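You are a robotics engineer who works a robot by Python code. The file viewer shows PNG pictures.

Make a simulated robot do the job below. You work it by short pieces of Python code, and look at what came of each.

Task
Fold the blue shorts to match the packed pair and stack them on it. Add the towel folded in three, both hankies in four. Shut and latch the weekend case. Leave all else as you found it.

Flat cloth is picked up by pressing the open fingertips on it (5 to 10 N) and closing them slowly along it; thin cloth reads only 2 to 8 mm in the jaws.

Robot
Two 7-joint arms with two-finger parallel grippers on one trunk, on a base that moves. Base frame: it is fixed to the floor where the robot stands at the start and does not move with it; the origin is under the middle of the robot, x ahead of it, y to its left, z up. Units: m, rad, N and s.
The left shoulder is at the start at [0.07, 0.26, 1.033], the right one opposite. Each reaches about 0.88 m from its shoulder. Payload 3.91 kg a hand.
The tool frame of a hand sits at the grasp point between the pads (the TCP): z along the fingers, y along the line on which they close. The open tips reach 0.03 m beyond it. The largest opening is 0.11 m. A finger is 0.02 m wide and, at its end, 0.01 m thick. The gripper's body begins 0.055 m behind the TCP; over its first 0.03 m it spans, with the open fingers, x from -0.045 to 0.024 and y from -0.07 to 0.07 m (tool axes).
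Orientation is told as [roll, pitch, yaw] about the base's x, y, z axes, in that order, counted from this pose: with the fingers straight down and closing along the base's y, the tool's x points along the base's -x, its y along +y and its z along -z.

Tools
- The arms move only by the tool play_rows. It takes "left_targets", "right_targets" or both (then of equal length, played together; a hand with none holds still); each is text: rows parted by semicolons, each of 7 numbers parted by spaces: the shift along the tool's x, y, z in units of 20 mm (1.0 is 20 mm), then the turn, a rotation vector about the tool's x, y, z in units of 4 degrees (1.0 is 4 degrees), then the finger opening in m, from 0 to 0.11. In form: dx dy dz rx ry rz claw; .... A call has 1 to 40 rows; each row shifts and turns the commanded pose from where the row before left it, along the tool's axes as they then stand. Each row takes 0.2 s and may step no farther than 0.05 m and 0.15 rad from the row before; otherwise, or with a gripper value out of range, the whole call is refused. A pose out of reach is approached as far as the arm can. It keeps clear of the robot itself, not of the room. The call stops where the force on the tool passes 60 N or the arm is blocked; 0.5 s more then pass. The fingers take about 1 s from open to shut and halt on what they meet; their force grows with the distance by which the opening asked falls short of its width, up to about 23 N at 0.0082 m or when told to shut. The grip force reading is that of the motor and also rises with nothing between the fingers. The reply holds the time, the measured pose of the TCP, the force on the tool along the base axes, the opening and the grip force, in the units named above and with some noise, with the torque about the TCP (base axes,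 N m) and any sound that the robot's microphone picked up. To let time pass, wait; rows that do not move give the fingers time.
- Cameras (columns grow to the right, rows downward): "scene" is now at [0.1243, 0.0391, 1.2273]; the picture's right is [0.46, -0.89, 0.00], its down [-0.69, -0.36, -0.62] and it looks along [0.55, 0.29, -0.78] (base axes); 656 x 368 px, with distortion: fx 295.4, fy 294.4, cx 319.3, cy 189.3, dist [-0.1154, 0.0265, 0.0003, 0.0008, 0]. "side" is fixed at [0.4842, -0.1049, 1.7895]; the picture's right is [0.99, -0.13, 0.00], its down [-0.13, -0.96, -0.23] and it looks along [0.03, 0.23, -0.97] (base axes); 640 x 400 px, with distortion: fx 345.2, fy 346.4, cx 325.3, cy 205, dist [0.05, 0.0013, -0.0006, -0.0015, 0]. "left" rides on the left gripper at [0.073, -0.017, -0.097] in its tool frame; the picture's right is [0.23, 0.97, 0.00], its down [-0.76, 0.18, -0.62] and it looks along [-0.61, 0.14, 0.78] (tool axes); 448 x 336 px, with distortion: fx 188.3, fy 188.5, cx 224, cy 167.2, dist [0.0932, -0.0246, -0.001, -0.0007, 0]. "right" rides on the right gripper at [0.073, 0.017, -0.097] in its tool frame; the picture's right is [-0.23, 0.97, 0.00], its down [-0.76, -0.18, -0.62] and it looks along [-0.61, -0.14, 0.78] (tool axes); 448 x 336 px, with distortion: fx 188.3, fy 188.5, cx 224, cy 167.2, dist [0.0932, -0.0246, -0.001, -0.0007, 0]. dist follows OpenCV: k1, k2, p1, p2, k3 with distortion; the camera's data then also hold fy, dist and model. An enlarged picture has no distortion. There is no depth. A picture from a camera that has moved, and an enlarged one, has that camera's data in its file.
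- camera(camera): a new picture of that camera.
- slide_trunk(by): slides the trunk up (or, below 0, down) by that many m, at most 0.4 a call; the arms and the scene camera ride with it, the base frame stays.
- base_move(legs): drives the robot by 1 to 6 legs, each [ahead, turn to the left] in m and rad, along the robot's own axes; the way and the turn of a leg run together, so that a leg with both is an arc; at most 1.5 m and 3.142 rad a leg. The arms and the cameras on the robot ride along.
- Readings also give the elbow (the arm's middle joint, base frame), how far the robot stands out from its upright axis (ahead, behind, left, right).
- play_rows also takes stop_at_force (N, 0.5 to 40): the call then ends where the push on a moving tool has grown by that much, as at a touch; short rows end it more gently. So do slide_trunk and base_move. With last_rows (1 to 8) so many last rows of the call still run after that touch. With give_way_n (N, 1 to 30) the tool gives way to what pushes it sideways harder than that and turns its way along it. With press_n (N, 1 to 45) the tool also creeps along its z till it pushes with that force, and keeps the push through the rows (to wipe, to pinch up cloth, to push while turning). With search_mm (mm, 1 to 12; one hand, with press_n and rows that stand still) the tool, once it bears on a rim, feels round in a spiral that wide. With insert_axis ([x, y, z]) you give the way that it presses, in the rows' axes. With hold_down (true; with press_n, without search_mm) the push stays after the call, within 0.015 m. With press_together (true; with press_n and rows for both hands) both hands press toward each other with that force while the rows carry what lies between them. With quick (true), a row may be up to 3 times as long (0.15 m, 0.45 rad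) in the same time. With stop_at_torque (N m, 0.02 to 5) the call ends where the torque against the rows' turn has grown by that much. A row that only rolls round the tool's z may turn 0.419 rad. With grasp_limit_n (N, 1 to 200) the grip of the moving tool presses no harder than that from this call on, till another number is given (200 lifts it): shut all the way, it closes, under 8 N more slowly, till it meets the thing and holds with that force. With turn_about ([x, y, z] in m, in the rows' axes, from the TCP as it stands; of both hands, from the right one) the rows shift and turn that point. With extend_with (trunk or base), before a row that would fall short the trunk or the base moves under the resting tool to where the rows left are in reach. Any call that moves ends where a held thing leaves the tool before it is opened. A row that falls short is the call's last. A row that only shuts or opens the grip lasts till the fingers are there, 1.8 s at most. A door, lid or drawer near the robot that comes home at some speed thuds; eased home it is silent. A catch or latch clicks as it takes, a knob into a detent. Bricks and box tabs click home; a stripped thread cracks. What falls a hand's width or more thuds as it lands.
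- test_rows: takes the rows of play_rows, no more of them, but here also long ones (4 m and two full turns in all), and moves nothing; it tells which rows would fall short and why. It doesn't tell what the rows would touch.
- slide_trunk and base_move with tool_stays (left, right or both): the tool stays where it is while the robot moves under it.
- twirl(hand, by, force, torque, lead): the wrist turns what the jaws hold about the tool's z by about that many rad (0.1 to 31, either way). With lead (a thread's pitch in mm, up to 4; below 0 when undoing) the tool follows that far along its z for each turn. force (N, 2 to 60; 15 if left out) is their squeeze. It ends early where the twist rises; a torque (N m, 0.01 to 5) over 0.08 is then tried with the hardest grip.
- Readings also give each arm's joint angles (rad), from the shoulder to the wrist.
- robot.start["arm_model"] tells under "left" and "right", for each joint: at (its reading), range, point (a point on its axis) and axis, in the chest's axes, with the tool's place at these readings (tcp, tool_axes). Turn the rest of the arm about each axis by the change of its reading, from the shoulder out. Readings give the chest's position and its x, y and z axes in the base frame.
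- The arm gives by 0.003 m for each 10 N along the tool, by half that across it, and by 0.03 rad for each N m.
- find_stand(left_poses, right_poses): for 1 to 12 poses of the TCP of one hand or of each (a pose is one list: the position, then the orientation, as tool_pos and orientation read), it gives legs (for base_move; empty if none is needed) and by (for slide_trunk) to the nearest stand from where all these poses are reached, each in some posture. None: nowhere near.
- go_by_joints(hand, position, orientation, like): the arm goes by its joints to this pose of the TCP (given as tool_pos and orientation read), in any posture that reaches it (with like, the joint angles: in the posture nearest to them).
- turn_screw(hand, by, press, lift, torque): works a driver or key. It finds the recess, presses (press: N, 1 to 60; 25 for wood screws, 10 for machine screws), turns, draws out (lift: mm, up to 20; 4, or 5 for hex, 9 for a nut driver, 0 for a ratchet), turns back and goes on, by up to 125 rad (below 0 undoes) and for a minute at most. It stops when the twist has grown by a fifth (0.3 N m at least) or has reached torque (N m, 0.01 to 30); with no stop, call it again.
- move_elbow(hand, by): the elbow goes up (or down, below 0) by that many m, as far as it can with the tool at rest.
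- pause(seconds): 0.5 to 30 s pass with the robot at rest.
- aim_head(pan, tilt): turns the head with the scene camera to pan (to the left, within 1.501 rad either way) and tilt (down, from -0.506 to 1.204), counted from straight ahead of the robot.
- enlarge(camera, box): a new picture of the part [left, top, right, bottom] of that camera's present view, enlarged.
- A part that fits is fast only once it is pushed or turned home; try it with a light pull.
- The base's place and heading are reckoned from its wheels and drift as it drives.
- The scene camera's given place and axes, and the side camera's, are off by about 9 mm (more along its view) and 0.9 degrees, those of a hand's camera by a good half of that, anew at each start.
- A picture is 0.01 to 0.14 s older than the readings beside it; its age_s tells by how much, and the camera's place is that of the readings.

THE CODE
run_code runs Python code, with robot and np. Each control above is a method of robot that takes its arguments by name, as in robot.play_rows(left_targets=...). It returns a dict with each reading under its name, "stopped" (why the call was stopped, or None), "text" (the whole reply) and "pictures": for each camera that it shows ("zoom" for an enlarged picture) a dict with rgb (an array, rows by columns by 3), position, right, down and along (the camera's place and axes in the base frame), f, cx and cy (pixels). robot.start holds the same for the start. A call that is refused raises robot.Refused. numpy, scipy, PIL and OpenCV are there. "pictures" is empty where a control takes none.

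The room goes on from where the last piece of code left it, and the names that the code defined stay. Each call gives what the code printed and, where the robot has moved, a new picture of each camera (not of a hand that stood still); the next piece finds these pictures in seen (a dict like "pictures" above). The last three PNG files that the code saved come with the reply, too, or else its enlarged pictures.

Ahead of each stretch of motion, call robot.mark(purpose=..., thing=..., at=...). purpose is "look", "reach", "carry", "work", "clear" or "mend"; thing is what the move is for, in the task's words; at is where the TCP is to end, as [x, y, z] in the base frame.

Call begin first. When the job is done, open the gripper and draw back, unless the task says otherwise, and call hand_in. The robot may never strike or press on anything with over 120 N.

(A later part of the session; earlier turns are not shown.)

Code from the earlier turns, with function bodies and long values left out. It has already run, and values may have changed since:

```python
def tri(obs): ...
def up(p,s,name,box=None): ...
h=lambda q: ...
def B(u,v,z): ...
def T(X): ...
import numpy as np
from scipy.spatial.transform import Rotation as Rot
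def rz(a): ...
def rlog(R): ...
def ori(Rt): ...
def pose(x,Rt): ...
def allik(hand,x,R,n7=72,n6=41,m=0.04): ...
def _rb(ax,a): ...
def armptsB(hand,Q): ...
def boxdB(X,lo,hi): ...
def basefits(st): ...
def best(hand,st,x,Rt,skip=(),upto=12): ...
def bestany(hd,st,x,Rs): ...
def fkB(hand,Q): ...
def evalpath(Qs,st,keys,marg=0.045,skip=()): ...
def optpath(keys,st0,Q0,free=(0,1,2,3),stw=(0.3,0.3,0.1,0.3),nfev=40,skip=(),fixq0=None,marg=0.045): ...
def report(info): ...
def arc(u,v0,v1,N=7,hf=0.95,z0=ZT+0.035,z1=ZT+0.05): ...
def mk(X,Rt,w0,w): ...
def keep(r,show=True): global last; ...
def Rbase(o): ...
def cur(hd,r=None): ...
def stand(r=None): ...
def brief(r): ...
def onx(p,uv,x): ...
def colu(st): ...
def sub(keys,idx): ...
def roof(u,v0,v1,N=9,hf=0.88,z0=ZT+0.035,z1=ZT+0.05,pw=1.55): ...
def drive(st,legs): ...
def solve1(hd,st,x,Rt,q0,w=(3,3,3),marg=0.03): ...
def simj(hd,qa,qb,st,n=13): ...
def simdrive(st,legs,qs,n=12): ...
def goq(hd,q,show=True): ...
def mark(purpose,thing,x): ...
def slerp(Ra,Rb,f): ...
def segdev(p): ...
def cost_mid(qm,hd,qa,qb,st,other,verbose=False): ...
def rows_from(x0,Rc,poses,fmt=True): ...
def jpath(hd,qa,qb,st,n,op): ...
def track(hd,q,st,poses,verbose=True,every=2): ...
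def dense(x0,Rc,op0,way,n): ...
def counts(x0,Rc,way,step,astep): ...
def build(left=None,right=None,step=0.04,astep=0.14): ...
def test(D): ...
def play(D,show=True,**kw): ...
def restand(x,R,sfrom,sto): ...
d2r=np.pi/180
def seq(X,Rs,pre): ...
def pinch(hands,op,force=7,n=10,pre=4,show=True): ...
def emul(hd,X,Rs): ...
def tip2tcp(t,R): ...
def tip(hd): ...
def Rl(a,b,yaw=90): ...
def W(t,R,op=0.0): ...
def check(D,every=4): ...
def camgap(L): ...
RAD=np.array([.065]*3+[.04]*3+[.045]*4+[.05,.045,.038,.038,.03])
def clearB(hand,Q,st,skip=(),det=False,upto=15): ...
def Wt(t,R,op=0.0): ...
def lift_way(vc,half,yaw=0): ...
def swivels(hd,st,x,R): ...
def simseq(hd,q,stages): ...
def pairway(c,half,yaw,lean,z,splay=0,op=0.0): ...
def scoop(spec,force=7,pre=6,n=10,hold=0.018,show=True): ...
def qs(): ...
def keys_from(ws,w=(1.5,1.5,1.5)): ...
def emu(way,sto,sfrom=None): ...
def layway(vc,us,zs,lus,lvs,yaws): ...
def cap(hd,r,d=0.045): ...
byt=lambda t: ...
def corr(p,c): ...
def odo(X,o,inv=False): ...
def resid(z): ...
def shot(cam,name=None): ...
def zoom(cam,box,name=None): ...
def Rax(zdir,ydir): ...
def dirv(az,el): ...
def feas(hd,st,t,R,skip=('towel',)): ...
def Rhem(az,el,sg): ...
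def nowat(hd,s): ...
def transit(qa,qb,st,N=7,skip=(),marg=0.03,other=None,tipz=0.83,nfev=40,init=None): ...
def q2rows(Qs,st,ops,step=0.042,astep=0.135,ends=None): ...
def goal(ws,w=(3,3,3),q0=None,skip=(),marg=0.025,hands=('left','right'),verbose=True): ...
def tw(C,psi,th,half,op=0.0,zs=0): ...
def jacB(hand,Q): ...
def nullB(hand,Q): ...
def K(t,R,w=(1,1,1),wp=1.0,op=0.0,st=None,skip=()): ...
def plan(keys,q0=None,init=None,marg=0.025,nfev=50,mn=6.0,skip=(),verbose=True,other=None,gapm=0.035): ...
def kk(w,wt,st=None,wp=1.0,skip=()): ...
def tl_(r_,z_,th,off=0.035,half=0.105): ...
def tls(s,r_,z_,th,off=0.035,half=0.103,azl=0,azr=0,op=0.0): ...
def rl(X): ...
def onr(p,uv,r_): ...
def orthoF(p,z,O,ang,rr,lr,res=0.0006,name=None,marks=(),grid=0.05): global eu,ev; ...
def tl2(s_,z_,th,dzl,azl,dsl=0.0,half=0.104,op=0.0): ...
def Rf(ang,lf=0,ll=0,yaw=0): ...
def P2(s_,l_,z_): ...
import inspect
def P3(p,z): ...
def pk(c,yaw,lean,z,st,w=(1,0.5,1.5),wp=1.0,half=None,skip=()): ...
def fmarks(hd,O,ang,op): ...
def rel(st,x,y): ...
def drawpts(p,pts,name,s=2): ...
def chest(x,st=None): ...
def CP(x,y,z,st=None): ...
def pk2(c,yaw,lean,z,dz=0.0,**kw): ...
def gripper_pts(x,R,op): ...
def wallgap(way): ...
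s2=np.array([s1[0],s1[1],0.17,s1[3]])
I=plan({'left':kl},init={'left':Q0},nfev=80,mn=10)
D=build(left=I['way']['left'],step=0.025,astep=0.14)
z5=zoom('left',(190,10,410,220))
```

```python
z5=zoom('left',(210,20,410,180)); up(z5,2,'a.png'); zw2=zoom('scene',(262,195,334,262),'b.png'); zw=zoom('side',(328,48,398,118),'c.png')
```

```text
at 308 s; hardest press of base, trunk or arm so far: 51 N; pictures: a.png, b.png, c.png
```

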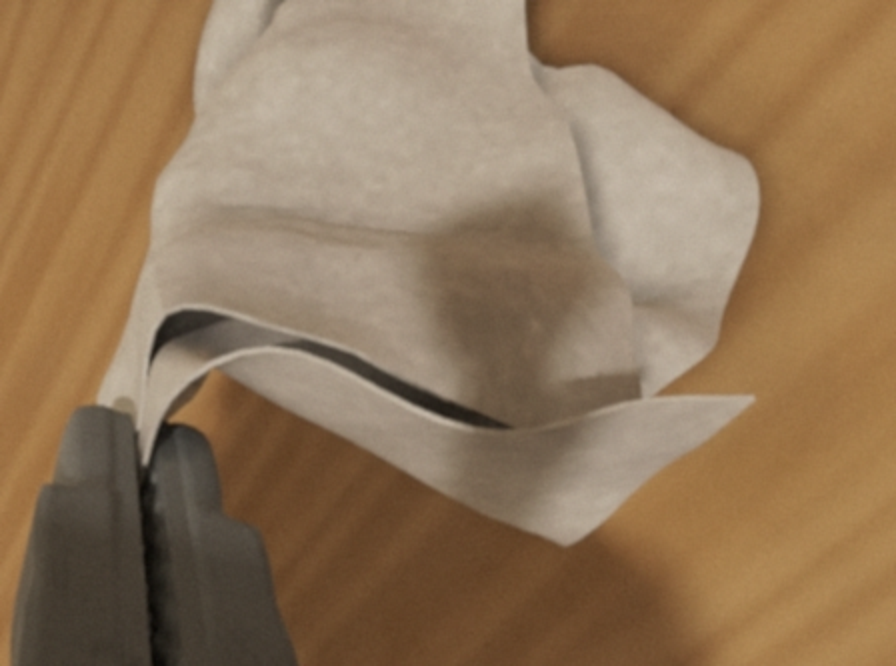

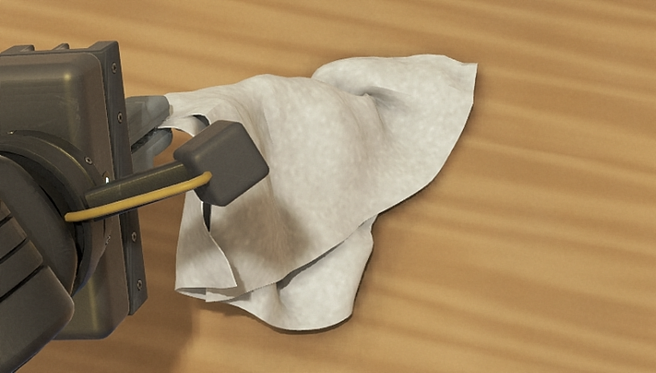

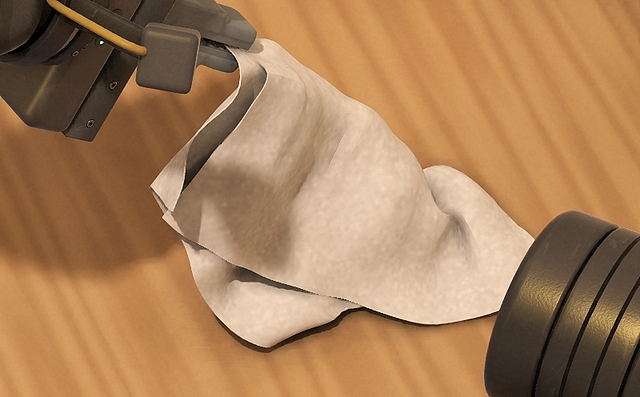

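```python
s2=stand(); a3=s2[2]; f3=np.array([np.cos(a3),np.sin(a3),0]); l3=np.array([-np.sin(a3),np.cos(a3),0]); O3=CP(0,0,0)
pb=shot('right')
X,e=tri([(zw2,(477,64)),(pb,(333,83))]); print('C1',chest(T(X)).round(3),np.round(e,4))
for n,a,b in [('P',(237,287),h((753,397))),('Pfold',(176,290),h((566,546)))]:
    X,e=tri([(zw2,a),(z5,b)]); print(n,chest(T(X)).round(3),np.round(e,4))
print(chest(tip('left')),chest(tip('right')))
zw3=zoom('scene',(250,180,350,275)); orthoF(zw3,0.784,O3,a3,(0.38,0.70),(-0.08,0.24),0.0005,'a.png')
```

```text
C1 [ 0.63  -0.009  0.796] [0.0012 0.0012]
P [0.446 0.101 0.9  ] [0.001 0.001]
Pfold [0.459 0.135 0.867] [0.0006 0.0006]
[0.5196 0.1464 0.9255] [ 0.5293 -0.1602  0.9544]
at 308 s; hardest press of base, trunk or arm so far: 51 N; pictures: a.png
```

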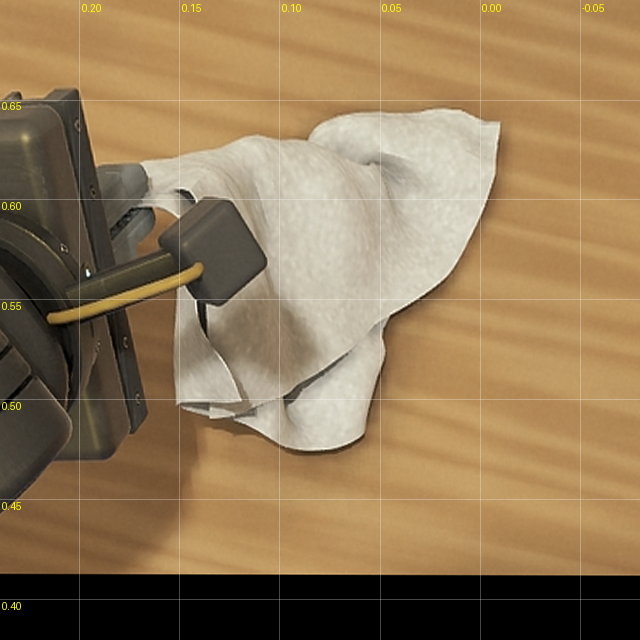

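```python
kl=[K(CP(0.53,0.12,1.0),Rf(a3,42,-14,85),(1,1,1)),K(CP(0.53,0.09,1.10),Rf(a3,45,-18,80),(1,1,1))]
I=plan({'left':kl},nfev=60,mn=10)
D=build(left=I['way']['left'],step=0.03)
if check(D,3):
    mark('work','white hanky',I['way']['left'][-1][0]); play(D)
    zw2=zoom('scene',(240,120,400,260),'b.png'); zw=zoom('side',(320,10,460,150),'c.png'); up(shot('right'),2,'a.png')
```

```text
cost 0.022
l 0 [0.791 0.259 1.   ] az  -1 el -41 dev [ 5. -4. -0.] q [ 0.43  0.51 -1.01  2.12  0.09 -1.34  2.58] rail 0.135 self0.146 cam0.119 gap0.125
l 1 [0.797 0.23  1.1  ] az  -4 el -36 dev [ 7. -4. -1.] q [ 0.47  0.39 -0.89  2.28  0.07 -1.53  2.42] rail 0.161 self0.126 cam0.110 gap0.118
7 every row is in reach
l 0 [0.759 0.276 0.971] e0.000 [ 0.37  0.56 -1.04  2.03  0.16 -1.21  2.59] elb [0.41 0.51 1.08] cam 0.122 rail 0.131
l 3 [0.77  0.252 1.044] e0.000 [ 0.45  0.5  -0.99  2.16  0.1  -1.39  2.54] elb [0.44 0.5  1.08] cam 0.117 rail 0.138
l 6 [0.772 0.231 1.118] e0.000 [ 0.49  0.4  -0.91  2.28  0.09 -1.53  2.42] elb [0.47 0.47 1.08] cam 0.110 self 0.128
gap 0.118
t 310.1 stopped: None stand [0.293 0.042 0.19  1.382]
  l [0.7728 0.2321 1.1177] lean [54. -5.] yaw100 open 0.0022 grip 22.6 F [-0.4 -0.2 -0.7] q [ 0.48  0.4  -0.91  2.28  0.12 -1.53  2.39] cam 0.110
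  r [ 0.8301 -0.0168  0.9817] lean [26.  3.] yaw19 open 0.04 grip 0.2 F [ 0.4  0.5 -0.2] q [ 0.28  0.18 -0.56  1.94  0.18 -1.72  0.24] cam 0.015
   > left joints allow a turn about the tool's z of: [5.411, -0.524]
   > hardest press of base, trunk or arm so far: 51 N
at 311 s; hardest press of base, trunk or arm so far: 51 N; pictures: scene, left, side, b.png, c.png, a.png
```

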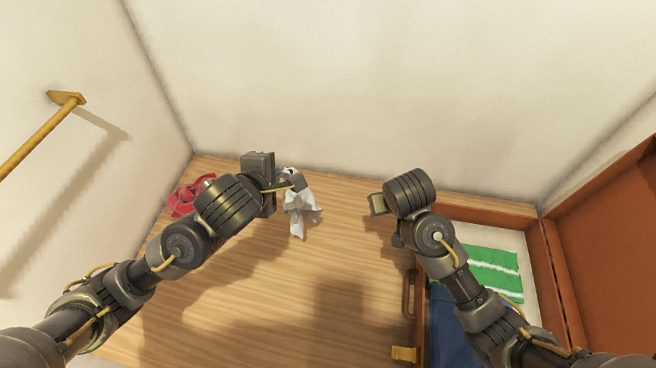

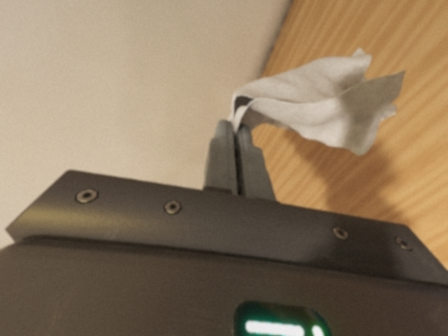

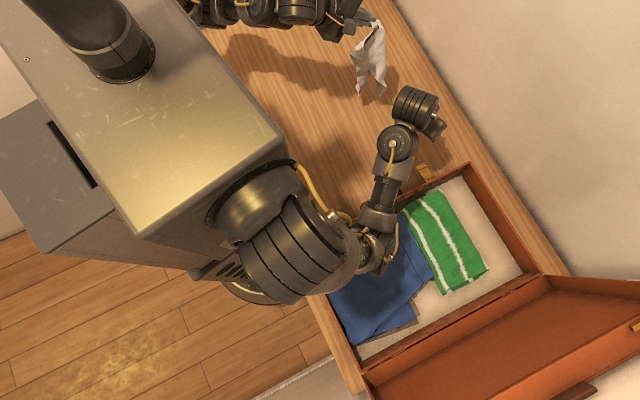

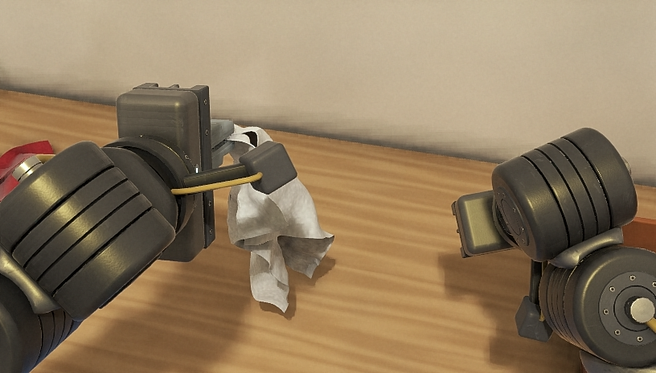

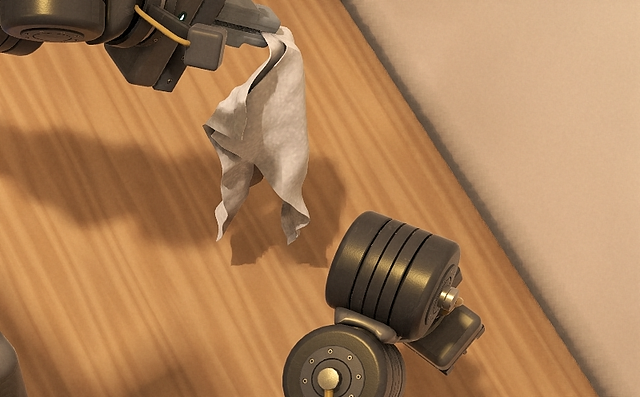

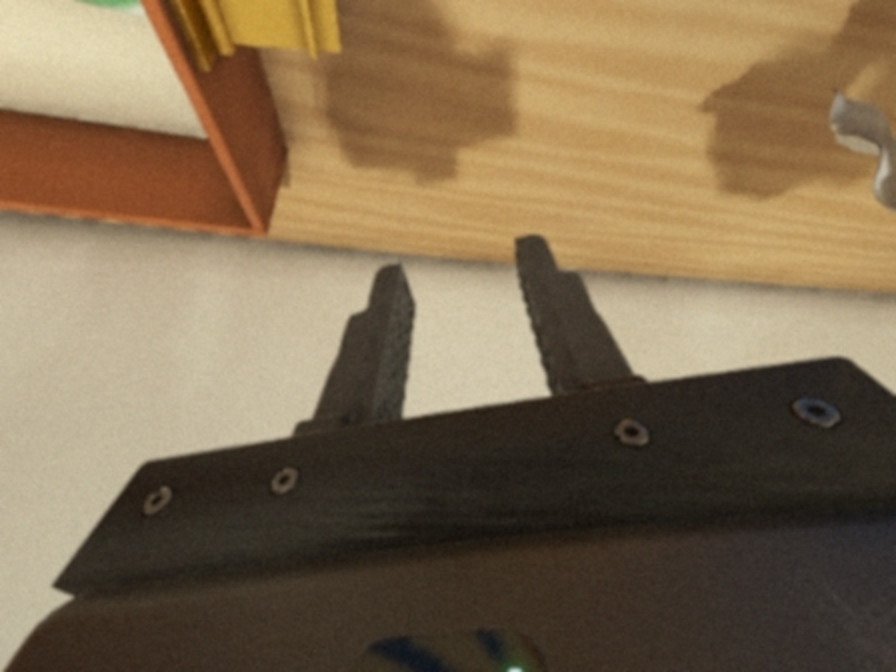

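```python
zw2=zoom('scene',(275,185,340,250),'a.png'); zw=zoom('side',(345,48,405,108),'b.png'); z5=zoom('left',(290,30,420,170)); up(z5,2,'c.png'); pb=shot('right')
```

```text
at 312 s; hardest press of base, trunk or arm so far: 51 N; pictures: a.png, b.png, c.png
```

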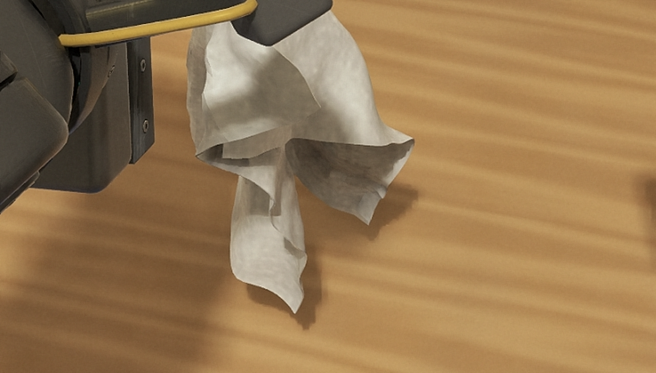

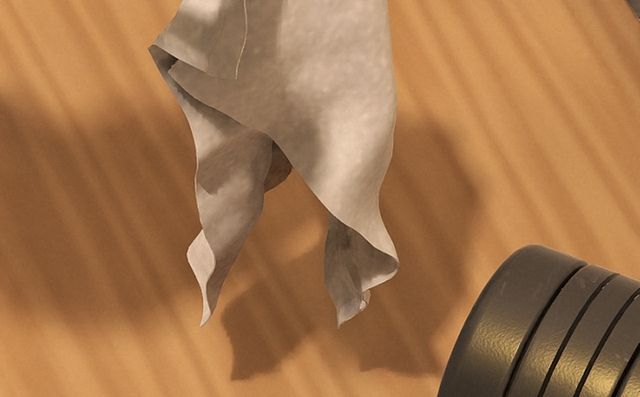

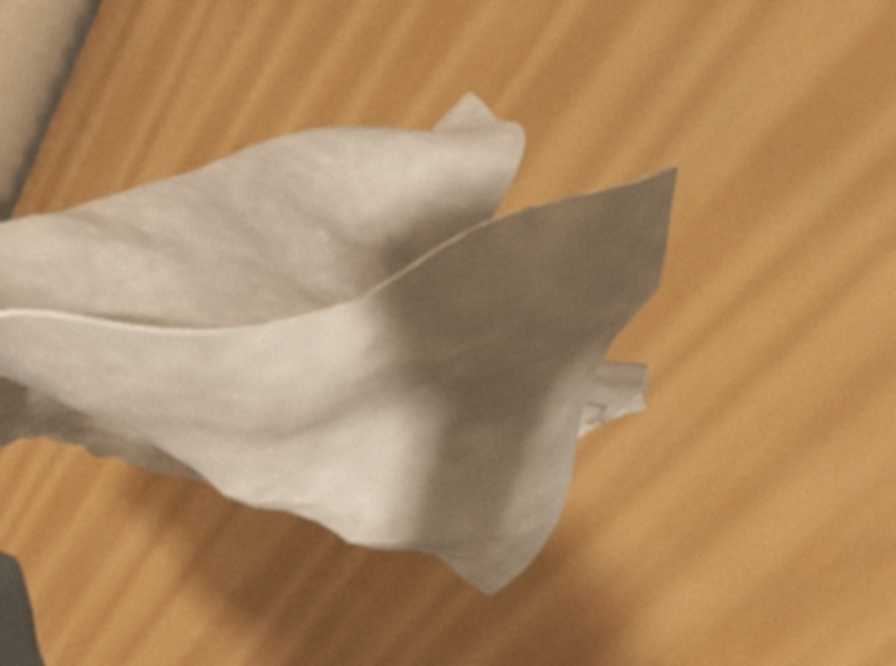

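```python
zs=dict(zw); zs['position']=np.array(zw['position'])+(B(-0.002,-0.007,0)-B(0,0,0))
def TR(n,*obs):
    X,e=tri(list(obs)); c=chest(T(X)); print(n,c.round(3),np.round(e,4)); return c
TR('C4',(zw2,(296,314)),(zs,(202,326))); TR('C4 l',(zw2,(296,314)),(z5,h((646,408))))
TR('C1',(zw2,(368,225)),(zs,(338,327))); TR('C1 l',(zw2,(368,225)),(z5,h((471,93)))); TR('C1 r',(zw2,(368,225)),(pb,(418,46)))
TR('C1bend',(zw2,(414,141)),(zs,(398,266)));TR('C1bend l',(zw2,(414,141)),(z5,h((524,135))))
TR('P',(zw2,(320,108)),(zs,(238,78))); cP=TR('P l',(zw2,(320,108)),(z5,h((677,168))))
TR('Pfold',(zw2,(196,155)),(zs,(149,48))); TR('Pfold l',(zw2,(196,155)),(z5,h((490,594))))
TR('Q',(zw2,(222,158)),(zs,(169,72)))
print(chest(tip('left')))
```

```text
C4 [0.483 0.053 0.854] [0.0036 0.0036]
C4 l [0.486 0.053 0.857] [0.0004 0.0004]
C1 [0.536 0.02  0.844] [0.004 0.004]
C1 l [0.524 0.007 0.913] [0.0222 0.0222]
C1 r [0.543 0.02  0.846] [0.0026 0.0026]
C1bend [ 0.534 -0.003  0.926] [0.0041 0.0041]
C1bend l [0.516 0.003 0.956] [0.0057 0.0057]
P [0.456 0.032 1.076] [0.003 0.003]
P l [0.456 0.031 1.082] [0.0012 0.0012]
Pfold [0.458 0.079 1.041] [0.0037 0.0037]
Pfold l [0.461 0.08  1.042] [0.0008 0.0008]
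Q [0.461 0.071 1.034] [0.0036 0.0036]
[0.5304 0.0896 1.1001]
at 312 s; hardest press of base, trunk or arm so far: 51 N; pictures: none, as the robot has not moved
```

```python
def CV(d,st=None):
    st=stand() if st is None else st; d=rz(st[2])@np.array(d,float); return d/np.linalg.norm(d)
nrm=lambda v:np.array(v,float)/np.linalg.norm(v)
# second point on the edge toward the jaws, and on the side edge
e1=TR('edge pt',(zw2,(290,62)),(z5,h((480,228)))); e2=TR('edge pt s',(zs,(246,25)),(z5,h((480,228))))
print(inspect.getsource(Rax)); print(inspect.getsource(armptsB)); print(RAD)
```

```text
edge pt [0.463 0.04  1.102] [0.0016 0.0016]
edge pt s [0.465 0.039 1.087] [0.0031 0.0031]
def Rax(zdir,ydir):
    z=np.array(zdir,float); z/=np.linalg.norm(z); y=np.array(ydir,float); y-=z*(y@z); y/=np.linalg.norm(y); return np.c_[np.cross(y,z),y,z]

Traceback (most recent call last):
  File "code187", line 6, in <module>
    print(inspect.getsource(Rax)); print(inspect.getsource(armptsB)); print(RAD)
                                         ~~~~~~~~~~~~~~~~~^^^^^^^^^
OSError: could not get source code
at 312 s; hardest press of base, trunk or arm so far: 51 N; pictures: none, as the robot has not moved
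```

```python
def Rzx(z,x):
    z=nrm(z); x=np.array(x,float); x=nrm(x-z*(x@z)); return np.c_[x,np.cross(z,x),z]
def CR(R,st=None):
    st=stand() if st is None else st; return rz(st[2])@R
Pc=np.array([0.456,0.031,1.080]); zc=nrm([0.25,0.88,-0.40]); n_=nrm([0.94,-0.28,-0.17]); yc=nrm(n_-zc*(n_@zc)); xc=np.cross(yc,zc)
if xc[2]<0: xc=-xc
Rg=CR(Rzx(zc,xc)); bis=nrm([0.3,0.93,0.19]); g=Pc+bis*0.012+zc*0.011
print(Rzx(zc,xc).round(2),g)
Rc=cur('right')[1]
kr=[K(CP(0.50,-0.12,1.02),slerp(Rc,Rg,[0.45])[0],(0.5,0.5,0.5),wp=0.3,op=0.04),K(CP(*(g-zc*0.09)),slerp(Rc,Rg,[0.85])[0],(1,1,1),wp=0.5,op=0.04),K(CP(*(g-zc*0.045)),Rg,(4,2,4),op=0.04),K(CP(*g),Rg,(4,2,4),op=0.04)]
print(np.degrees(Rot.from_matrix(Rc.T@Rg).as_rotvec()))
I=plan({'right':kr},nfev=80,mn=10)
D=build(right=I['way']['right'],step=0.03); check(D,3)
```

```text
[[ 0.26  0.93  0.25]
 [ 0.34 -0.33  0.88]
 [ 0.9  -0.15 -0.4 ]] [0.4624 0.0519 1.0779]
[-44.0186  68.6328 122.5851]
cost 2.612
r 0 [0.807 0.019 1.02 ] az  28 el -35 dev [-31. -39.  -3.] q [ 0.36  0.54 -1.17  2.24  0.76 -1.2   1.42] lid 0.106 self0.125 cam0.092 gap0.116
r 1 [0.733 0.101 1.111] az  64 el -38 dev [-22. -10.   0.] q [ 0.34  0.07 -0.82  2.41  1.29 -1.87  1.62] case 0.139 self0.052 cam0.071 gap0.057
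r 2 [0.733 0.139 1.096] az  68 el -40 dev [-15. -16.  -1.] q [ 0.36 -0.03 -0.81  2.27  1.34 -1.9   1.85] case 0.142 self0.033 cam0.079 gap0.030
r 3 [0.738 0.18  1.079] az  72 el -46 dev [-14. -21.   3.] q [ 0.42 -0.11 -0.85  2.09  1.32 -1.92  1.92] case 0.159 self0.024 cam0.080 gap0.002
24 right hand would fall short: row 7, 8, 9, 18, 19 (row 7: the arm would meet the robot's body; short by 0.008 m and 0.14 rad; another posture of the arm reaches the last pose; with extend_with the robot looks for a place from which the rows are in reach)
r 0 [ 0.825 -0.014  0.988] e0.000 [ 0.24  0.16 -0.52  1.98  0.22 -1.68  0.27] elb [ 0.53 -0.22  1.02] cam 0.018 self 0.073
r 3 [ 0.81  -0.006  1.006] e0.000 [ 0.1   0.05 -0.41  2.1   0.36 -1.54  0.34] elb [ 0.48 -0.19  1.01] cam 0.030 self 0.052
r 6 [0.795 0.002 1.025] e0.000 [-0.08 -0.35 -0.04  2.2   0.09 -1.34  0.4 ] elb [ 0.39 -0.07  1.03] self -0.021 cam 0.046
r 9 [0.779 0.015 1.046] e0.000 [-0.13 -0.33  0.02  2.27 -0.37 -1.28  1.18] elb [ 0.37 -0.08  1.02] self -0.017 cam 0.080
r 12 [0.76  0.036 1.074] e0.000 [ 0.02 -0.11 -0.45  2.33  0.64 -1.55  1.03] elb [ 0.44 -0.14  1.01] self 0.018 cam 0.060
r 15 [0.741 0.058 1.102] e0.000 [ 0.08 -0.19 -0.42  2.37  0.67 -1.76  1.32] elb [ 0.45 -0.11  1.02] self 0.002 cam 0.063
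r 18 [0.722 0.08  1.13 ] e0.000 [ 0.12 -0.29 -0.39  2.4   0.74 -1.91  1.55] elb [ 0.46 -0.07  1.03] self -0.019 cam 0.066
r 21 [0.725 0.118 1.115] e0.000 [ 0.13 -0.35 -0.41  2.28  0.73 -1.88  1.87] elb [ 0.46 -0.05  1.04] self -0.028 cam 0.080
r 23 [0.731 0.161 1.099] e0.000 [ 0.19 -0.35 -0.49  2.12  0.68 -1.85  2.05] elb [ 0.48 -0.04  1.04] self -0.032 cam 0.088
gap 0.000
at 312 s; hardest press of base, trunk or arm so far: 51 N; pictures: scene, side
```

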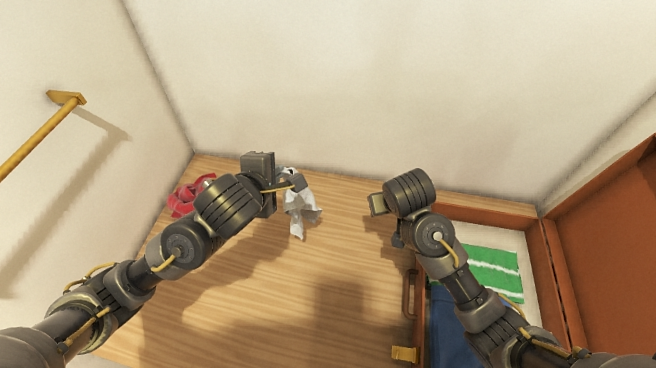

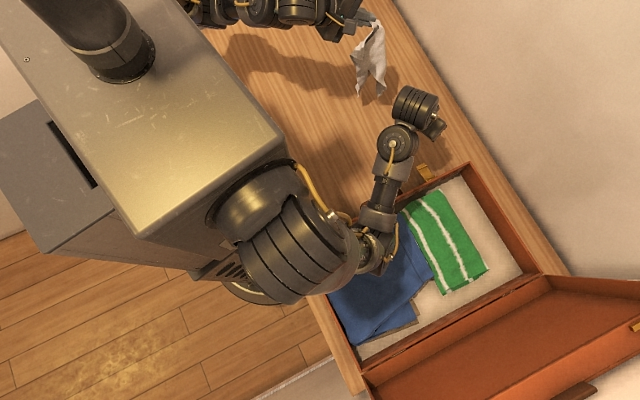

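```python
def hand_pts(x,R,op,camy=0.0):
    P=[(a,s*(op/2+b),c) for a in(-0.01,0.01) for s in(-1,1) for b,c in((0.0,0.03),(0.01,0.03),(0.012,0.015),(0.014,0.0),(0.017,-0.025),(0.02,-0.05))]
    P+=[(a,b,c) for a in np.linspace(-0.045,0.024,5) for b in np.linspace(-0.07,0.07,9) for c in(-0.055,-0.075,-0.095)]
    P+=[(0.073+a,camy+b,-0.097+c) for a in(-0.016,0.016) for b in(-0.016,0.016) for c in(-0.016,0.016)]
    P+=[(0.045*np.cos(t),0.045*np.sin(t),c) for t in np.linspace(0,6.28,12) for c in(-0.12,-0.15,-0.18,-0.21)]
    return np.array(P)@R.T+x
from scipy.spatial.distance import cdist
def handgap(wl,wr): return cdist(hand_pts(*wl,camy=-0.017),hand_pts(*wr,camy=0.017)).min()
xl,Rl0=cur('left'); tl=tip('left'); Rc=cur('right')[1]; res=[]
for yawL in (-20,-40):
  for pos in ((0.58,0.04,1.06),):
    Z=rz(yawL*d2r); tl2=CP(*pos); Rl2=Z@Rl0
    for el in (-25,0):
      for cam in (1,-1):
        zc=nrm([0.27*np.cos(el*d2r)+0.17*np.sin(el*d2r),0.96*np.cos(el*d2r),np.sin(el*d2r)]); yc=nrm(n_-zc*(n_@zc)); xc=np.cross(yc,zc); xc*=cam*np.sign(xc[2])
        Rg=Z@CR(Rzx(zc,xc)); g=tl2+Z@(CP(*(Pc+bis*0.012+zc*0.011))-tl); zt=Rg[:,2]
        kr=[K((tip('right')+g-zt*0.1)/2,slerp(Rc,Rg,[0.5])[0],(0.5,0.5,0.5),wp=0.3,op=0.04),K(g-zt*0.06,Rg,(3,2,3),op=0.04),K(g,Rg,(4,2,4),op=0.04)]
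        kl=[K(tl2,Rl2,5)]*3
        I=plan({'left':kl,'right':kr},nfev=40,mn=6,verbose=False,gapm=0.0)
        print(yawL,el,cam,'cost %.2f'%I['cost'],'handgap %.3f'%handgap(W(tl2,Rl2),W(g,Rg,0.04)),'gap',I['gap'][-1].round(3),I['right']['Q'][-1].round(2),np.degrees(I['right']['er'][-1]).round(0),I['right']['sf'][-1].round(3),I['left']['Q'][-1].round(2))
        res.append((I['cost'],yawL,el,cam,I,g,Rg,tl2,Rl2))
```

```text
-20 -25 1 cost 1.39 handgap 0.028 gap -0.004 [ 0.44 -0.12 -0.78  1.91  1.32 -1.87  1.95] [ -8. -27.  -1.] 0.026 [ 0.47  0.21 -0.43  1.95 -1.05 -1.04  2.85]
-20 -25 -1 cost 0.22 handgap 0.028 gap 0.026 [ 0.6   0.51 -1.05  1.98 -0.43 -0.55  1.12] [0. 0. 0.] 0.152 [ 0.46  0.2  -0.43  1.96 -1.01 -1.06  2.8 ]
-20 0 1 cost 3.73 handgap 0.028 gap -0.005 [ 0.43 -0.13 -0.76  1.93  1.32 -1.87  1.92] [ -7. -51.  -2.] 0.023 [ 0.47  0.21 -0.43  1.95 -1.06 -1.04  2.85]
-20 0 -1 cost 0.21 handgap 0.028 gap 0.065 [ 0.24  0.4  -0.85  1.84 -0.11 -0.07  0.62] [0. 0. 0.] 0.12 [ 0.46  0.2  -0.43  1.96 -1.01 -1.06  2.8 ]
-40 -25 1 cost 0.68 handgap 0.028 gap 0.01 [ 0.32 -0.01 -1.05  2.01  0.9  -1.3   2.86] [-10. -11.  -3.] 0.031 [ 0.74  0.51 -0.82  1.85 -0.87 -0.51  2.86]
-40 -25 -1 cost 0.13 handgap 0.028 gap 0.024 [ 0.19  0.13 -0.78  2.03 -0.03 -0.95  0.46] [ 0.  0. -0.] 0.064 [ 0.74  0.51 -0.82  1.85 -0.87 -0.51  2.86]
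-40 0 1 cost 1.56 handgap 0.028 gap 0.024 [ 0.11 -0.01 -0.96  1.99  0.69 -0.83  2.88] [-11. -21.  -8.] 0.032 [ 0.74  0.51 -0.82  1.85 -0.87 -0.51  2.86]
-40 0 -1 cost 0.16 handgap 0.028 gap 0.063 [ 0.    0.09 -0.76  1.86  0.17 -0.23  0.2 ] [ 0.  0. -0.] 0.058 [ 0.74  0.51 -0.82  1.85 -0.87 -0.51  2.86]
at 312 s; hardest press of base, trunk or arm so far: 51 N; pictures: none, as the robot has not moved
```

```python
el=-8
zc=nrm([0.27*np.cos(el*d2r)+0.17*np.sin(el*d2r),0.96*np.cos(el*d2r),np.sin(el*d2r)]); yc=nrm(n_-zc*(n_@zc)); xc=np.cross(yc,zc); xc*=-np.sign(xc[2])
Rg=CR(Rzx(zc,xc)); g=CP(*(Pc+bis*0.012+zc*0.011)); zt=Rg[:,2]
kr=[K(CP(0.50,-0.13,1.0),slerp(Rc,Rg,[0.35])[0],(0.5,0.5,0.5),wp=0.3,op=0.04),K(g-zt*0.11,slerp(Rc,Rg,[0.8])[0],(1,1,1),wp=0.5,op=0.04),K(g-zt*0.055,Rg,(3,2,3),op=0.04),K(g,Rg,(4,2,4),op=0.04)]
I=plan({'right':kr},nfev=60,mn=10,gapm=0.02)
print(handgap((xl,Rl0,0.0),W(g,Rg,0.04)))
D=build(right=I['way']['right'],step=0.03); check(D,3)
```

```text
cost 3.755
r 0 [0.808 0.009 1.001] az  31 el -22 dev [ 12. -25.  -5.] q [ 0.02  0.49 -0.81  2.15  0.43 -0.75  0.16] lid 0.097 self0.138 cam0.080 gap0.159
r 1 [0.734 0.076 1.093] az  62 el -39 dev [14. 17. -4.] q [ 0.28  0.1  -0.77  2.43  1.32 -1.86 -1.16] case 0.131 self0.056 cam0.012 gap0.074
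r 2 [0.733 0.127 1.089] az  67 el -40 dev [20. 31. -4.] q [ 0.33 -0.02 -0.79  2.29  1.34 -1.88 -1.33] case 0.137 self0.034 cam0.019 gap0.034
r 3 [0.736 0.18  1.081] az  71 el -45 dev [16. 36. -6.] q [ 0.4  -0.12 -0.84  2.11  1.33 -1.9  -1.38] case 0.156 self0.020 cam0.020 gap-0.009
0.02813091723354595
15 every row is in reach
r 0 [ 0.822 -0.015  0.987] e0.000 [ 0.22  0.23 -0.59  2.02  0.17 -1.59  0.25] elb [ 0.53 -0.25  1.02] cam 0.024 self 0.087
r 3 [ 0.799 -0.009  1.002] e0.000 [ 0.23  0.51 -0.96  2.14  0.5  -1.13  0.28] elb [ 0.53 -0.34  1.05] cam 0.057 lid 0.104
r 6 [0.772 0.007 1.032] e0.000 [ 0.22  0.63 -1.04  2.23  0.43 -0.89  0.34] elb [ 0.53 -0.38  1.07] lid 0.067 cam 0.074
r 9 [0.735 0.043 1.092] e0.000 [ 0.95  0.73 -1.39  2.39 -0.59 -0.98  1.61] elb [ 0.7  -0.38  1.21] lid 0.068 cam 0.106
r 12 [0.725 0.106 1.108] e0.000 [ 1.19  0.54 -1.48  2.29 -0.82 -0.79  1.81] elb [ 0.75 -0.31  1.26] cam 0.115 lid 0.143
r 14 [0.73  0.161 1.102] e0.000 [ 1.26  0.37 -1.51  2.12 -0.91 -0.69  1.84] elb [ 0.77 -0.24  1.27] cam 0.117 self 0.171
gap -0.011
at 312 s; hardest press of base, trunk or arm so far: 51 N; pictures: scene, side
```

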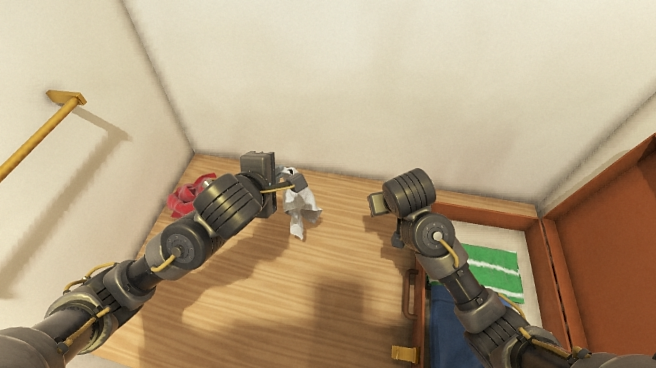

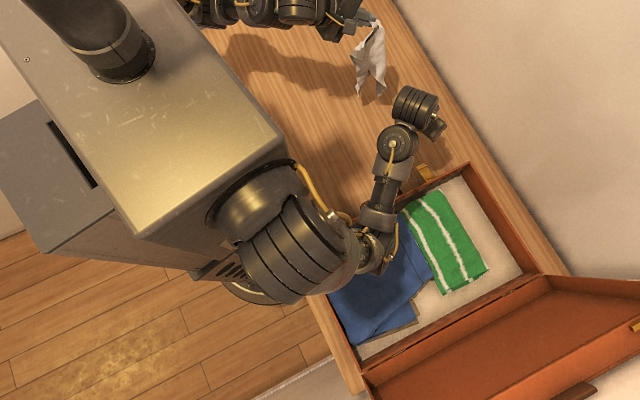

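```python
yawL=-30; Z=rz(yawL*d2r); tl2=CP(0.585,0.045,1.07); Rl2=Z@Rl0
Rg2=Z@Rg; g2=tl2+Z@(g-tl); zt=Rg2[:,2]
kr=[K(CP(0.49,-0.135,1.0),slerp(Rc,Rg2,[0.5])[0],(0.5,0.5,0.5),wp=0.3,op=0.04),K(g2-zt*0.07,Rg2,(3,2,3),op=0.04),K(g2,Rg2,(4,2,4),op=0.04)]
kl=[K((tl+tl2)/2,slerp(Rl0,Rl2,[0.5])[0],3),K(tl2,Rl2,5),K(tl2,Rl2,5)]
I=plan({'left':kl,'right':kr},init={'left':np.array([0.55,0.35,-0.7,2.0,-0.6,-1.0,2.7]),'right':np.array([0.2,0.3,-0.8,2.0,0,-0.6,0.4])},nfev=60,mn=10,gapm=0.02)
D=build(left=I['way']['left'],right=I['way']['right'],step=0.03); check(D,3)
```

```text
cost 0.192
l 0 [0.828 0.214 1.085] az -23 el -30 dev [5. 4. 1.] q [ 0.39  0.3  -0.41  2.13 -0.94 -1.02  2.85] rail 0.171 self0.110 cam0.127 gap0.145
l 1 [0.859 0.197 1.07 ] az -34 el -35 dev [ 1. -0.  0.] q [ 0.55  0.3  -0.46  1.91 -1.12 -0.82  2.85] rail 0.166 self0.120 cam0.128 gap0.101
l 2 [0.859 0.197 1.07 ] az -34 el -35 dev [ 1. -0.  0.] q [ 0.55  0.3  -0.46  1.91 -1.12 -0.81  2.85] rail 0.165 self0.120 cam0.128 gap0.052
r 0 [0.8   0.002 1.   ] az  29 el -37 dev [ 9. -2. -1.] q [ 0.07  0.43 -0.7   2.23  0.22 -1.16  0.35] lid 0.119 self0.129 cam0.057 gap0.145
r 1 [0.744 0.127 1.06 ] az  56 el  -9 dev [ 0.  1. -0.] q [ 0.1   0.45 -0.83  2.15  0.01 -0.47  0.54] lid 0.118 self0.130 cam0.099 gap0.101
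r 2 [0.783 0.184 1.051] az  56 el  -8 dev [0. 0. 0.] q [ 0.21  0.3  -0.86  1.95 -0.01 -0.44  0.54] case 0.133 self0.099 cam0.100 gap0.052
12 left hand would fall short: row 2, 3, 4, 5, 6, 7, 8, 9 (row 2: the arm would meet the robot's body; short by 0.007 m and 0.07 rad; another posture of the arm reaches the last pose; with extend_with the robot looks for a place from which the rows are in reach)
l 0 [0.781 0.23  1.113] e0.000 [ 0.26  0.17 -0.64  2.25  0.31 -1.44  1.8 ] elb [0.42 0.38 1.03] self 0.074 cam 0.097
l 3 [0.804 0.224 1.1  ] e0.018 [ 0.3  -0.35 -0.26  2.14  1.42 -1.63 -0.  ] elb [0.47 0.2  1.05] self -0.018 cam 0.016
l 6 [0.825 0.216 1.092] e0.017 [ 0.38 -0.35 -0.21  2.01  1.42 -1.73 -0.12] elb [0.49 0.21 1.07] self -0.003 cam 0.006
l 9 [0.839 0.211 1.087] e0.016 [ 0.43 -0.35 -0.17  1.91  1.42 -1.79 -0.19] elb [0.51 0.21 1.07] cam 0.002 self 0.007
l 11 [0.839 0.211 1.087] e0.016 [ 0.43 -0.35 -0.17  1.91  1.42 -1.79 -0.19] elb [0.51 0.21 1.07] cam 0.001 self 0.007
r 0 [ 0.817 -0.015  0.991] e0.000 [ 0.2   0.21 -0.56  2.04  0.18 -1.61  0.23] elb [ 0.52 -0.24  1.02] cam 0.022 self 0.084
r 3 [ 0.779 -0.009  1.018] e0.000 [-0.07  0.22 -0.42  2.23 -0.   -1.16  0.23] elb [ 0.43 -0.27  1.01] cam 0.054 self 0.090
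r 6 [0.748 0.057 1.046] e0.000 [-0.07  0.28 -0.48  2.21 -0.25 -0.76  0.48] elb [ 0.43 -0.29  1.01] cam 0.084 self 0.102
r 9 [0.741 0.121 1.062] e0.000 [-0.01  0.22 -0.54  2.08 -0.29 -0.47  0.46] elb [ 0.44 -0.26  1.01] self 0.088 case 0.098
r 11 [0.766 0.16  1.055] e0.000 [ 0.07  0.14 -0.57  1.95 -0.28 -0.45  0.42] elb [ 0.47 -0.23  1.01] self 0.069 case 0.096
gap 0.061
at 312 s; hardest press of base, trunk or arm so far: 51 N; pictures: scene, side
```

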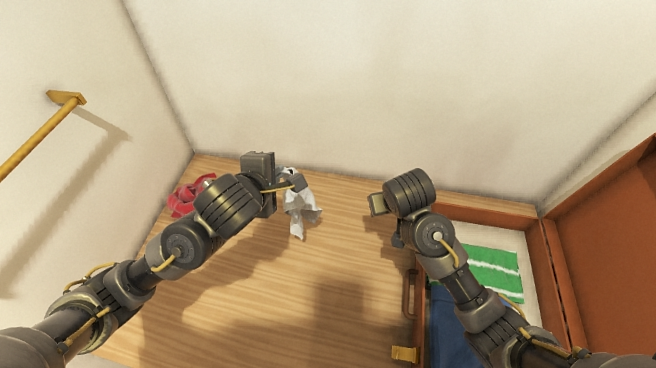

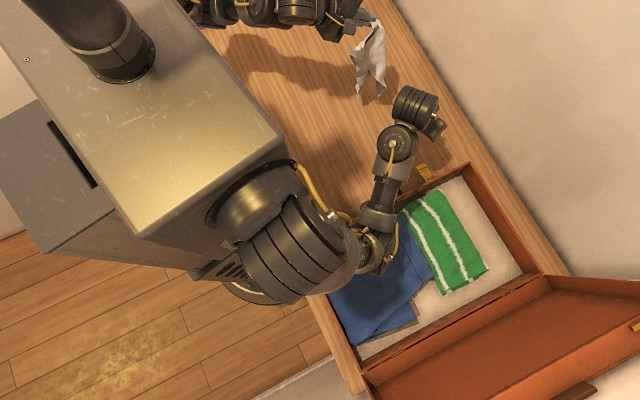

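```python
def tryplan(kl,kr,init,**kw):
    keys={k:v for k,v in (('left',kl),('right',kr)) if v is not None}
    I=plan(keys,init=init,**kw); return I
fr=[0.15,0.35,0.55,0.75,1.0,1.0]
kl=[K(tl+(tl2-tl)*min(1,f*1.5),slerp(Rl0,Rl2,[f**1.6])[0],(1,1,1) if f<1 else 4,wp=0.3 if f<1 else 1) for f in fr]
tr0=tip('right'); pre=g2-zt*0.07
kr=[K(tr0+(pre-tr0)*f+CV([-1,-0.6,0])*0.05*np.sin(np.pi*f),slerp(Rc,Rg2,[f])[0],(0.5,0.5,0.5) if f<1 else (3,2,3),wp=0.3 if f<1 else 1,op=0.04) for f in (0.2,0.4,0.6,0.8,1.0)]+[K(g2,Rg2,(4,2,4),op=0.04)]
q=qs(); ini2={'left':q['left']+np.outer(np.array([.15,.3,.5,.75,1,1]),np.array([0.75,0.45,-0.95,1.85,-0.5,-0.7,2.6])-q['left']),'right':q['right']+np.outer(np.array([.2,.4,.6,.8,1,1]),np.array([0.2,0.35,-0.85,2.0,0,-0.45,0.5])-q['right'])}
I=plan({'left':kl,'right':kr},init=ini2,nfev=80,mn=25,gapm=0.02)
D=build(left=I['way']['left'],right=I['way']['right'],step=0.03); check(D,2)
```

```text
cost 0.076
l 0 [0.811 0.223 1.093] az  -7 el -32 dev [3. 2. 0.] q [ 0.53  0.45 -0.98  2.23  0.07 -1.39  2.51] rail 0.138 self0.139 cam0.117 gap0.125
l 1 [0.83  0.213 1.084] az -10 el -31 dev [5. 1. 0.] q [ 0.41  0.35 -0.77  2.16 -0.15 -1.27  2.46] rail 0.166 self0.116 cam0.119 gap0.114
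l 2 [0.848 0.203 1.075] az -14 el -32 dev [ 4. -1.  0.] q [ 0.4   0.25 -0.58  2.07 -0.52 -1.21  2.57] rail 0.179 self0.098 cam0.122 gap0.111
l 3 [0.859 0.197 1.07 ] az -21 el -33 dev [ 3. -1.  0.] q [ 0.45  0.25 -0.49  1.99 -0.83 -1.07  2.72] rail 0.178 self0.101 cam0.126 gap0.107
l 4 [0.859 0.197 1.07 ] az -34 el -35 dev [ 1. -0.  0.] q [ 0.55  0.31 -0.46  1.91 -1.11 -0.82  2.85] rail 0.164 self0.121 cam0.128 gap0.102
l 5 [0.859 0.197 1.07 ] az -34 el -35 dev [ 1. -0.  0.] q [ 0.55  0.31 -0.46  1.91 -1.11 -0.81  2.85] rail 0.164 self0.121 cam0.128 gap0.052
r 0 [ 0.802 -0.007  0.976] az  20 el -53 dev [ 3. -1.  0.] q [ 0.14  0.29 -0.63  2.16  0.18 -1.54  0.3 ] case 0.128 self0.099 cam0.029 gap0.125
r 1 [0.768 0.01  0.997] az  31 el -42 dev [ 3. -1. -0.] q [ 0.05  0.39 -0.7   2.29  0.17 -1.31  0.38] lid 0.131 self0.114 cam0.048 gap0.114
r 2 [0.749 0.038 1.018] az  40 el -31 dev [ 3. -1. -1.] q [ 0.01  0.47 -0.75  2.32  0.11 -1.03  0.47] lid 0.103 self0.106 cam0.068 gap0.111
r 3 [0.742 0.079 1.039] az  49 el -20 dev [ 1. -1. -0.] q [ 0.03  0.48 -0.79  2.26  0.05 -0.74  0.52] lid 0.100 self0.117 cam0.086 gap0.107
r 4 [0.744 0.127 1.06 ] az  56 el  -8 dev [ 0.  0. -0.] q [ 0.09  0.44 -0.82  2.14 -0.   -0.46  0.54] lid 0.118 self0.129 cam0.099 gap0.102
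r 5 [0.783 0.184 1.051] az  56 el  -8 dev [0. 0. 0.] q [ 0.21  0.3  -0.84  1.95 -0.02 -0.44  0.53] case 0.132 self0.098 cam0.100 gap0.052
13 every row is in reach
l 0 [0.779 0.229 1.113] e0.000 [ 0.49  0.41 -0.92  2.26  0.11 -1.46  2.42] elb [0.47 0.47 1.08] cam 0.113 self 0.130
l 2 [0.795 0.222 1.104] e0.000 [ 0.43  0.38 -0.84  2.19  0.   -1.33  2.4 ] elb [0.46 0.46 1.06] cam 0.117 self 0.122
l 4 [0.814 0.213 1.095] e0.000 [ 0.36  0.26 -0.61  2.11 -0.36 -1.25  2.46] elb [0.45 0.42 1.05] self 0.097 cam 0.120
l 6 [0.83  0.207 1.089] e0.000 [ 0.36  0.16 -0.42  2.03 -0.75 -1.16  2.57] elb [0.46 0.39 1.04] self 0.080 cam 0.123
l 8 [0.837 0.208 1.087] e0.000 [ 0.44  0.16 -0.31  1.95 -1.13 -0.99  2.74] elb [0.49 0.4  1.06] self 0.087 cam 0.127
l 10 [0.839 0.211 1.087] e0.000 [ 0.5   0.19 -0.29  1.9  -1.25 -0.87  2.78] elb [0.5  0.41 1.07] self 0.098 cam 0.128
l 12 [0.839 0.211 1.087] e0.000 [ 0.5   0.19 -0.29  1.9  -1.25 -0.87  2.78] elb [0.5  0.41 1.07] self 0.098 cam 0.128
r 0 [ 0.807 -0.015  0.991] e0.000 [ 0.2   0.22 -0.58  2.06  0.18 -1.64  0.25] elb [ 0.52 -0.25  1.02] cam 0.021 self 0.086
r 2 [ 0.767 -0.007  1.009] e0.000 [ 0.07  0.31 -0.63  2.23  0.18 -1.43  0.29] elb [ 0.48 -0.29  1.02] cam 0.037 self 0.104
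r 4 [0.739 0.01  1.025] e0.000 [-0.    0.4  -0.65  2.31  0.03 -1.17  0.46] elb [ 0.46 -0.32  1.03] cam 0.059 self 0.110
r 6 [0.726 0.039 1.041] e0.000 [-0.03  0.44 -0.68  2.3  -0.01 -0.88  0.5 ] elb [ 0.45 -0.34  1.03] cam 0.077 lid 0.111
r 8 [0.726 0.08  1.057] e0.000 [ 0.01  0.42 -0.72  2.21 -0.06 -0.6   0.53] elb [ 0.46 -0.33  1.03] cam 0.093 case 0.117
r 10 [0.741 0.121 1.061] e0.000 [ 0.09  0.35 -0.75  2.08 -0.09 -0.46  0.52] elb [ 0.48 -0.3   1.02] cam 0.099 case 0.111
r 12 [0.766 0.16  1.055] e0.000 [ 0.16  0.26 -0.77  1.95 -0.09 -0.44  0.5 ] elb [ 0.51 -0.26  1.02] self 0.091 cam 0.100
gap 0.052
at 312 s; hardest press of base, trunk or arm so far: 51 N; pictures: scene, side
```

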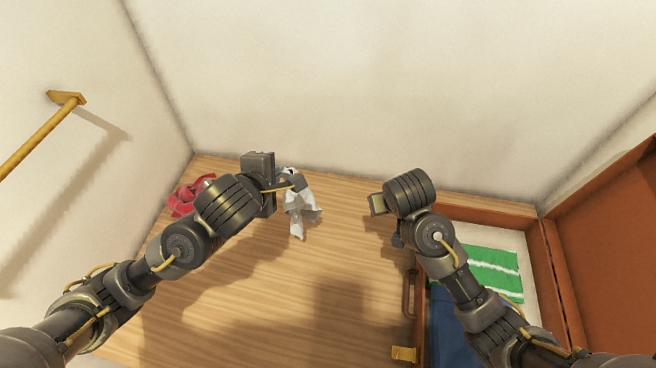

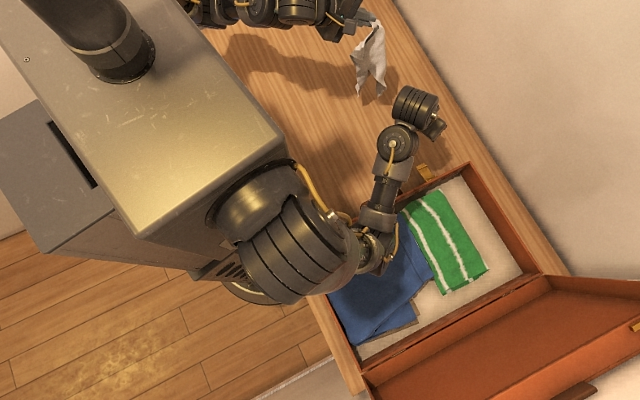

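```python
D=build(left=I['way']['left'][:5],right=I['way']['right'][:5],step=0.03)
mark('reach','white hanky',W(g2,Rg2)[0]); play(D)
pb=shot('right'); pa=shot('left'); up(pb,2,'a.png'); up(pa,2,'b.png')
```

```text
t 314.3 stopped: None stand [0.294 0.042 0.19  1.383]
  l [0.8387 0.21   1.0869] lean [ 50. -38.] yaw70 open 0.0022 grip 22.3 F [-0.2 -0.5 -0.6] q [ 0.53  0.27 -0.41  1.91 -1.15 -0.84  2.83] self 0.113
  r [0.7277 0.1013 1.0649] lean [75. 80.] yaw55 open 0.04 grip 0.1 F [0.3 0.5 0.1] q [ 0.02  0.37 -0.69  2.15 -0.13 -0.47  0.52] cam 0.099
   > left joints allow a turn about the tool's z of: [6.283, -0.349]
   > right joints allow a turn about the tool's z of: [2.443, -3.491]
   > hardest press of base, trunk or arm so far: 51 N
at 315 s; hardest press of base, trunk or arm so far: 51 N; pictures: scene, right, left, side, a.png, b.png
```

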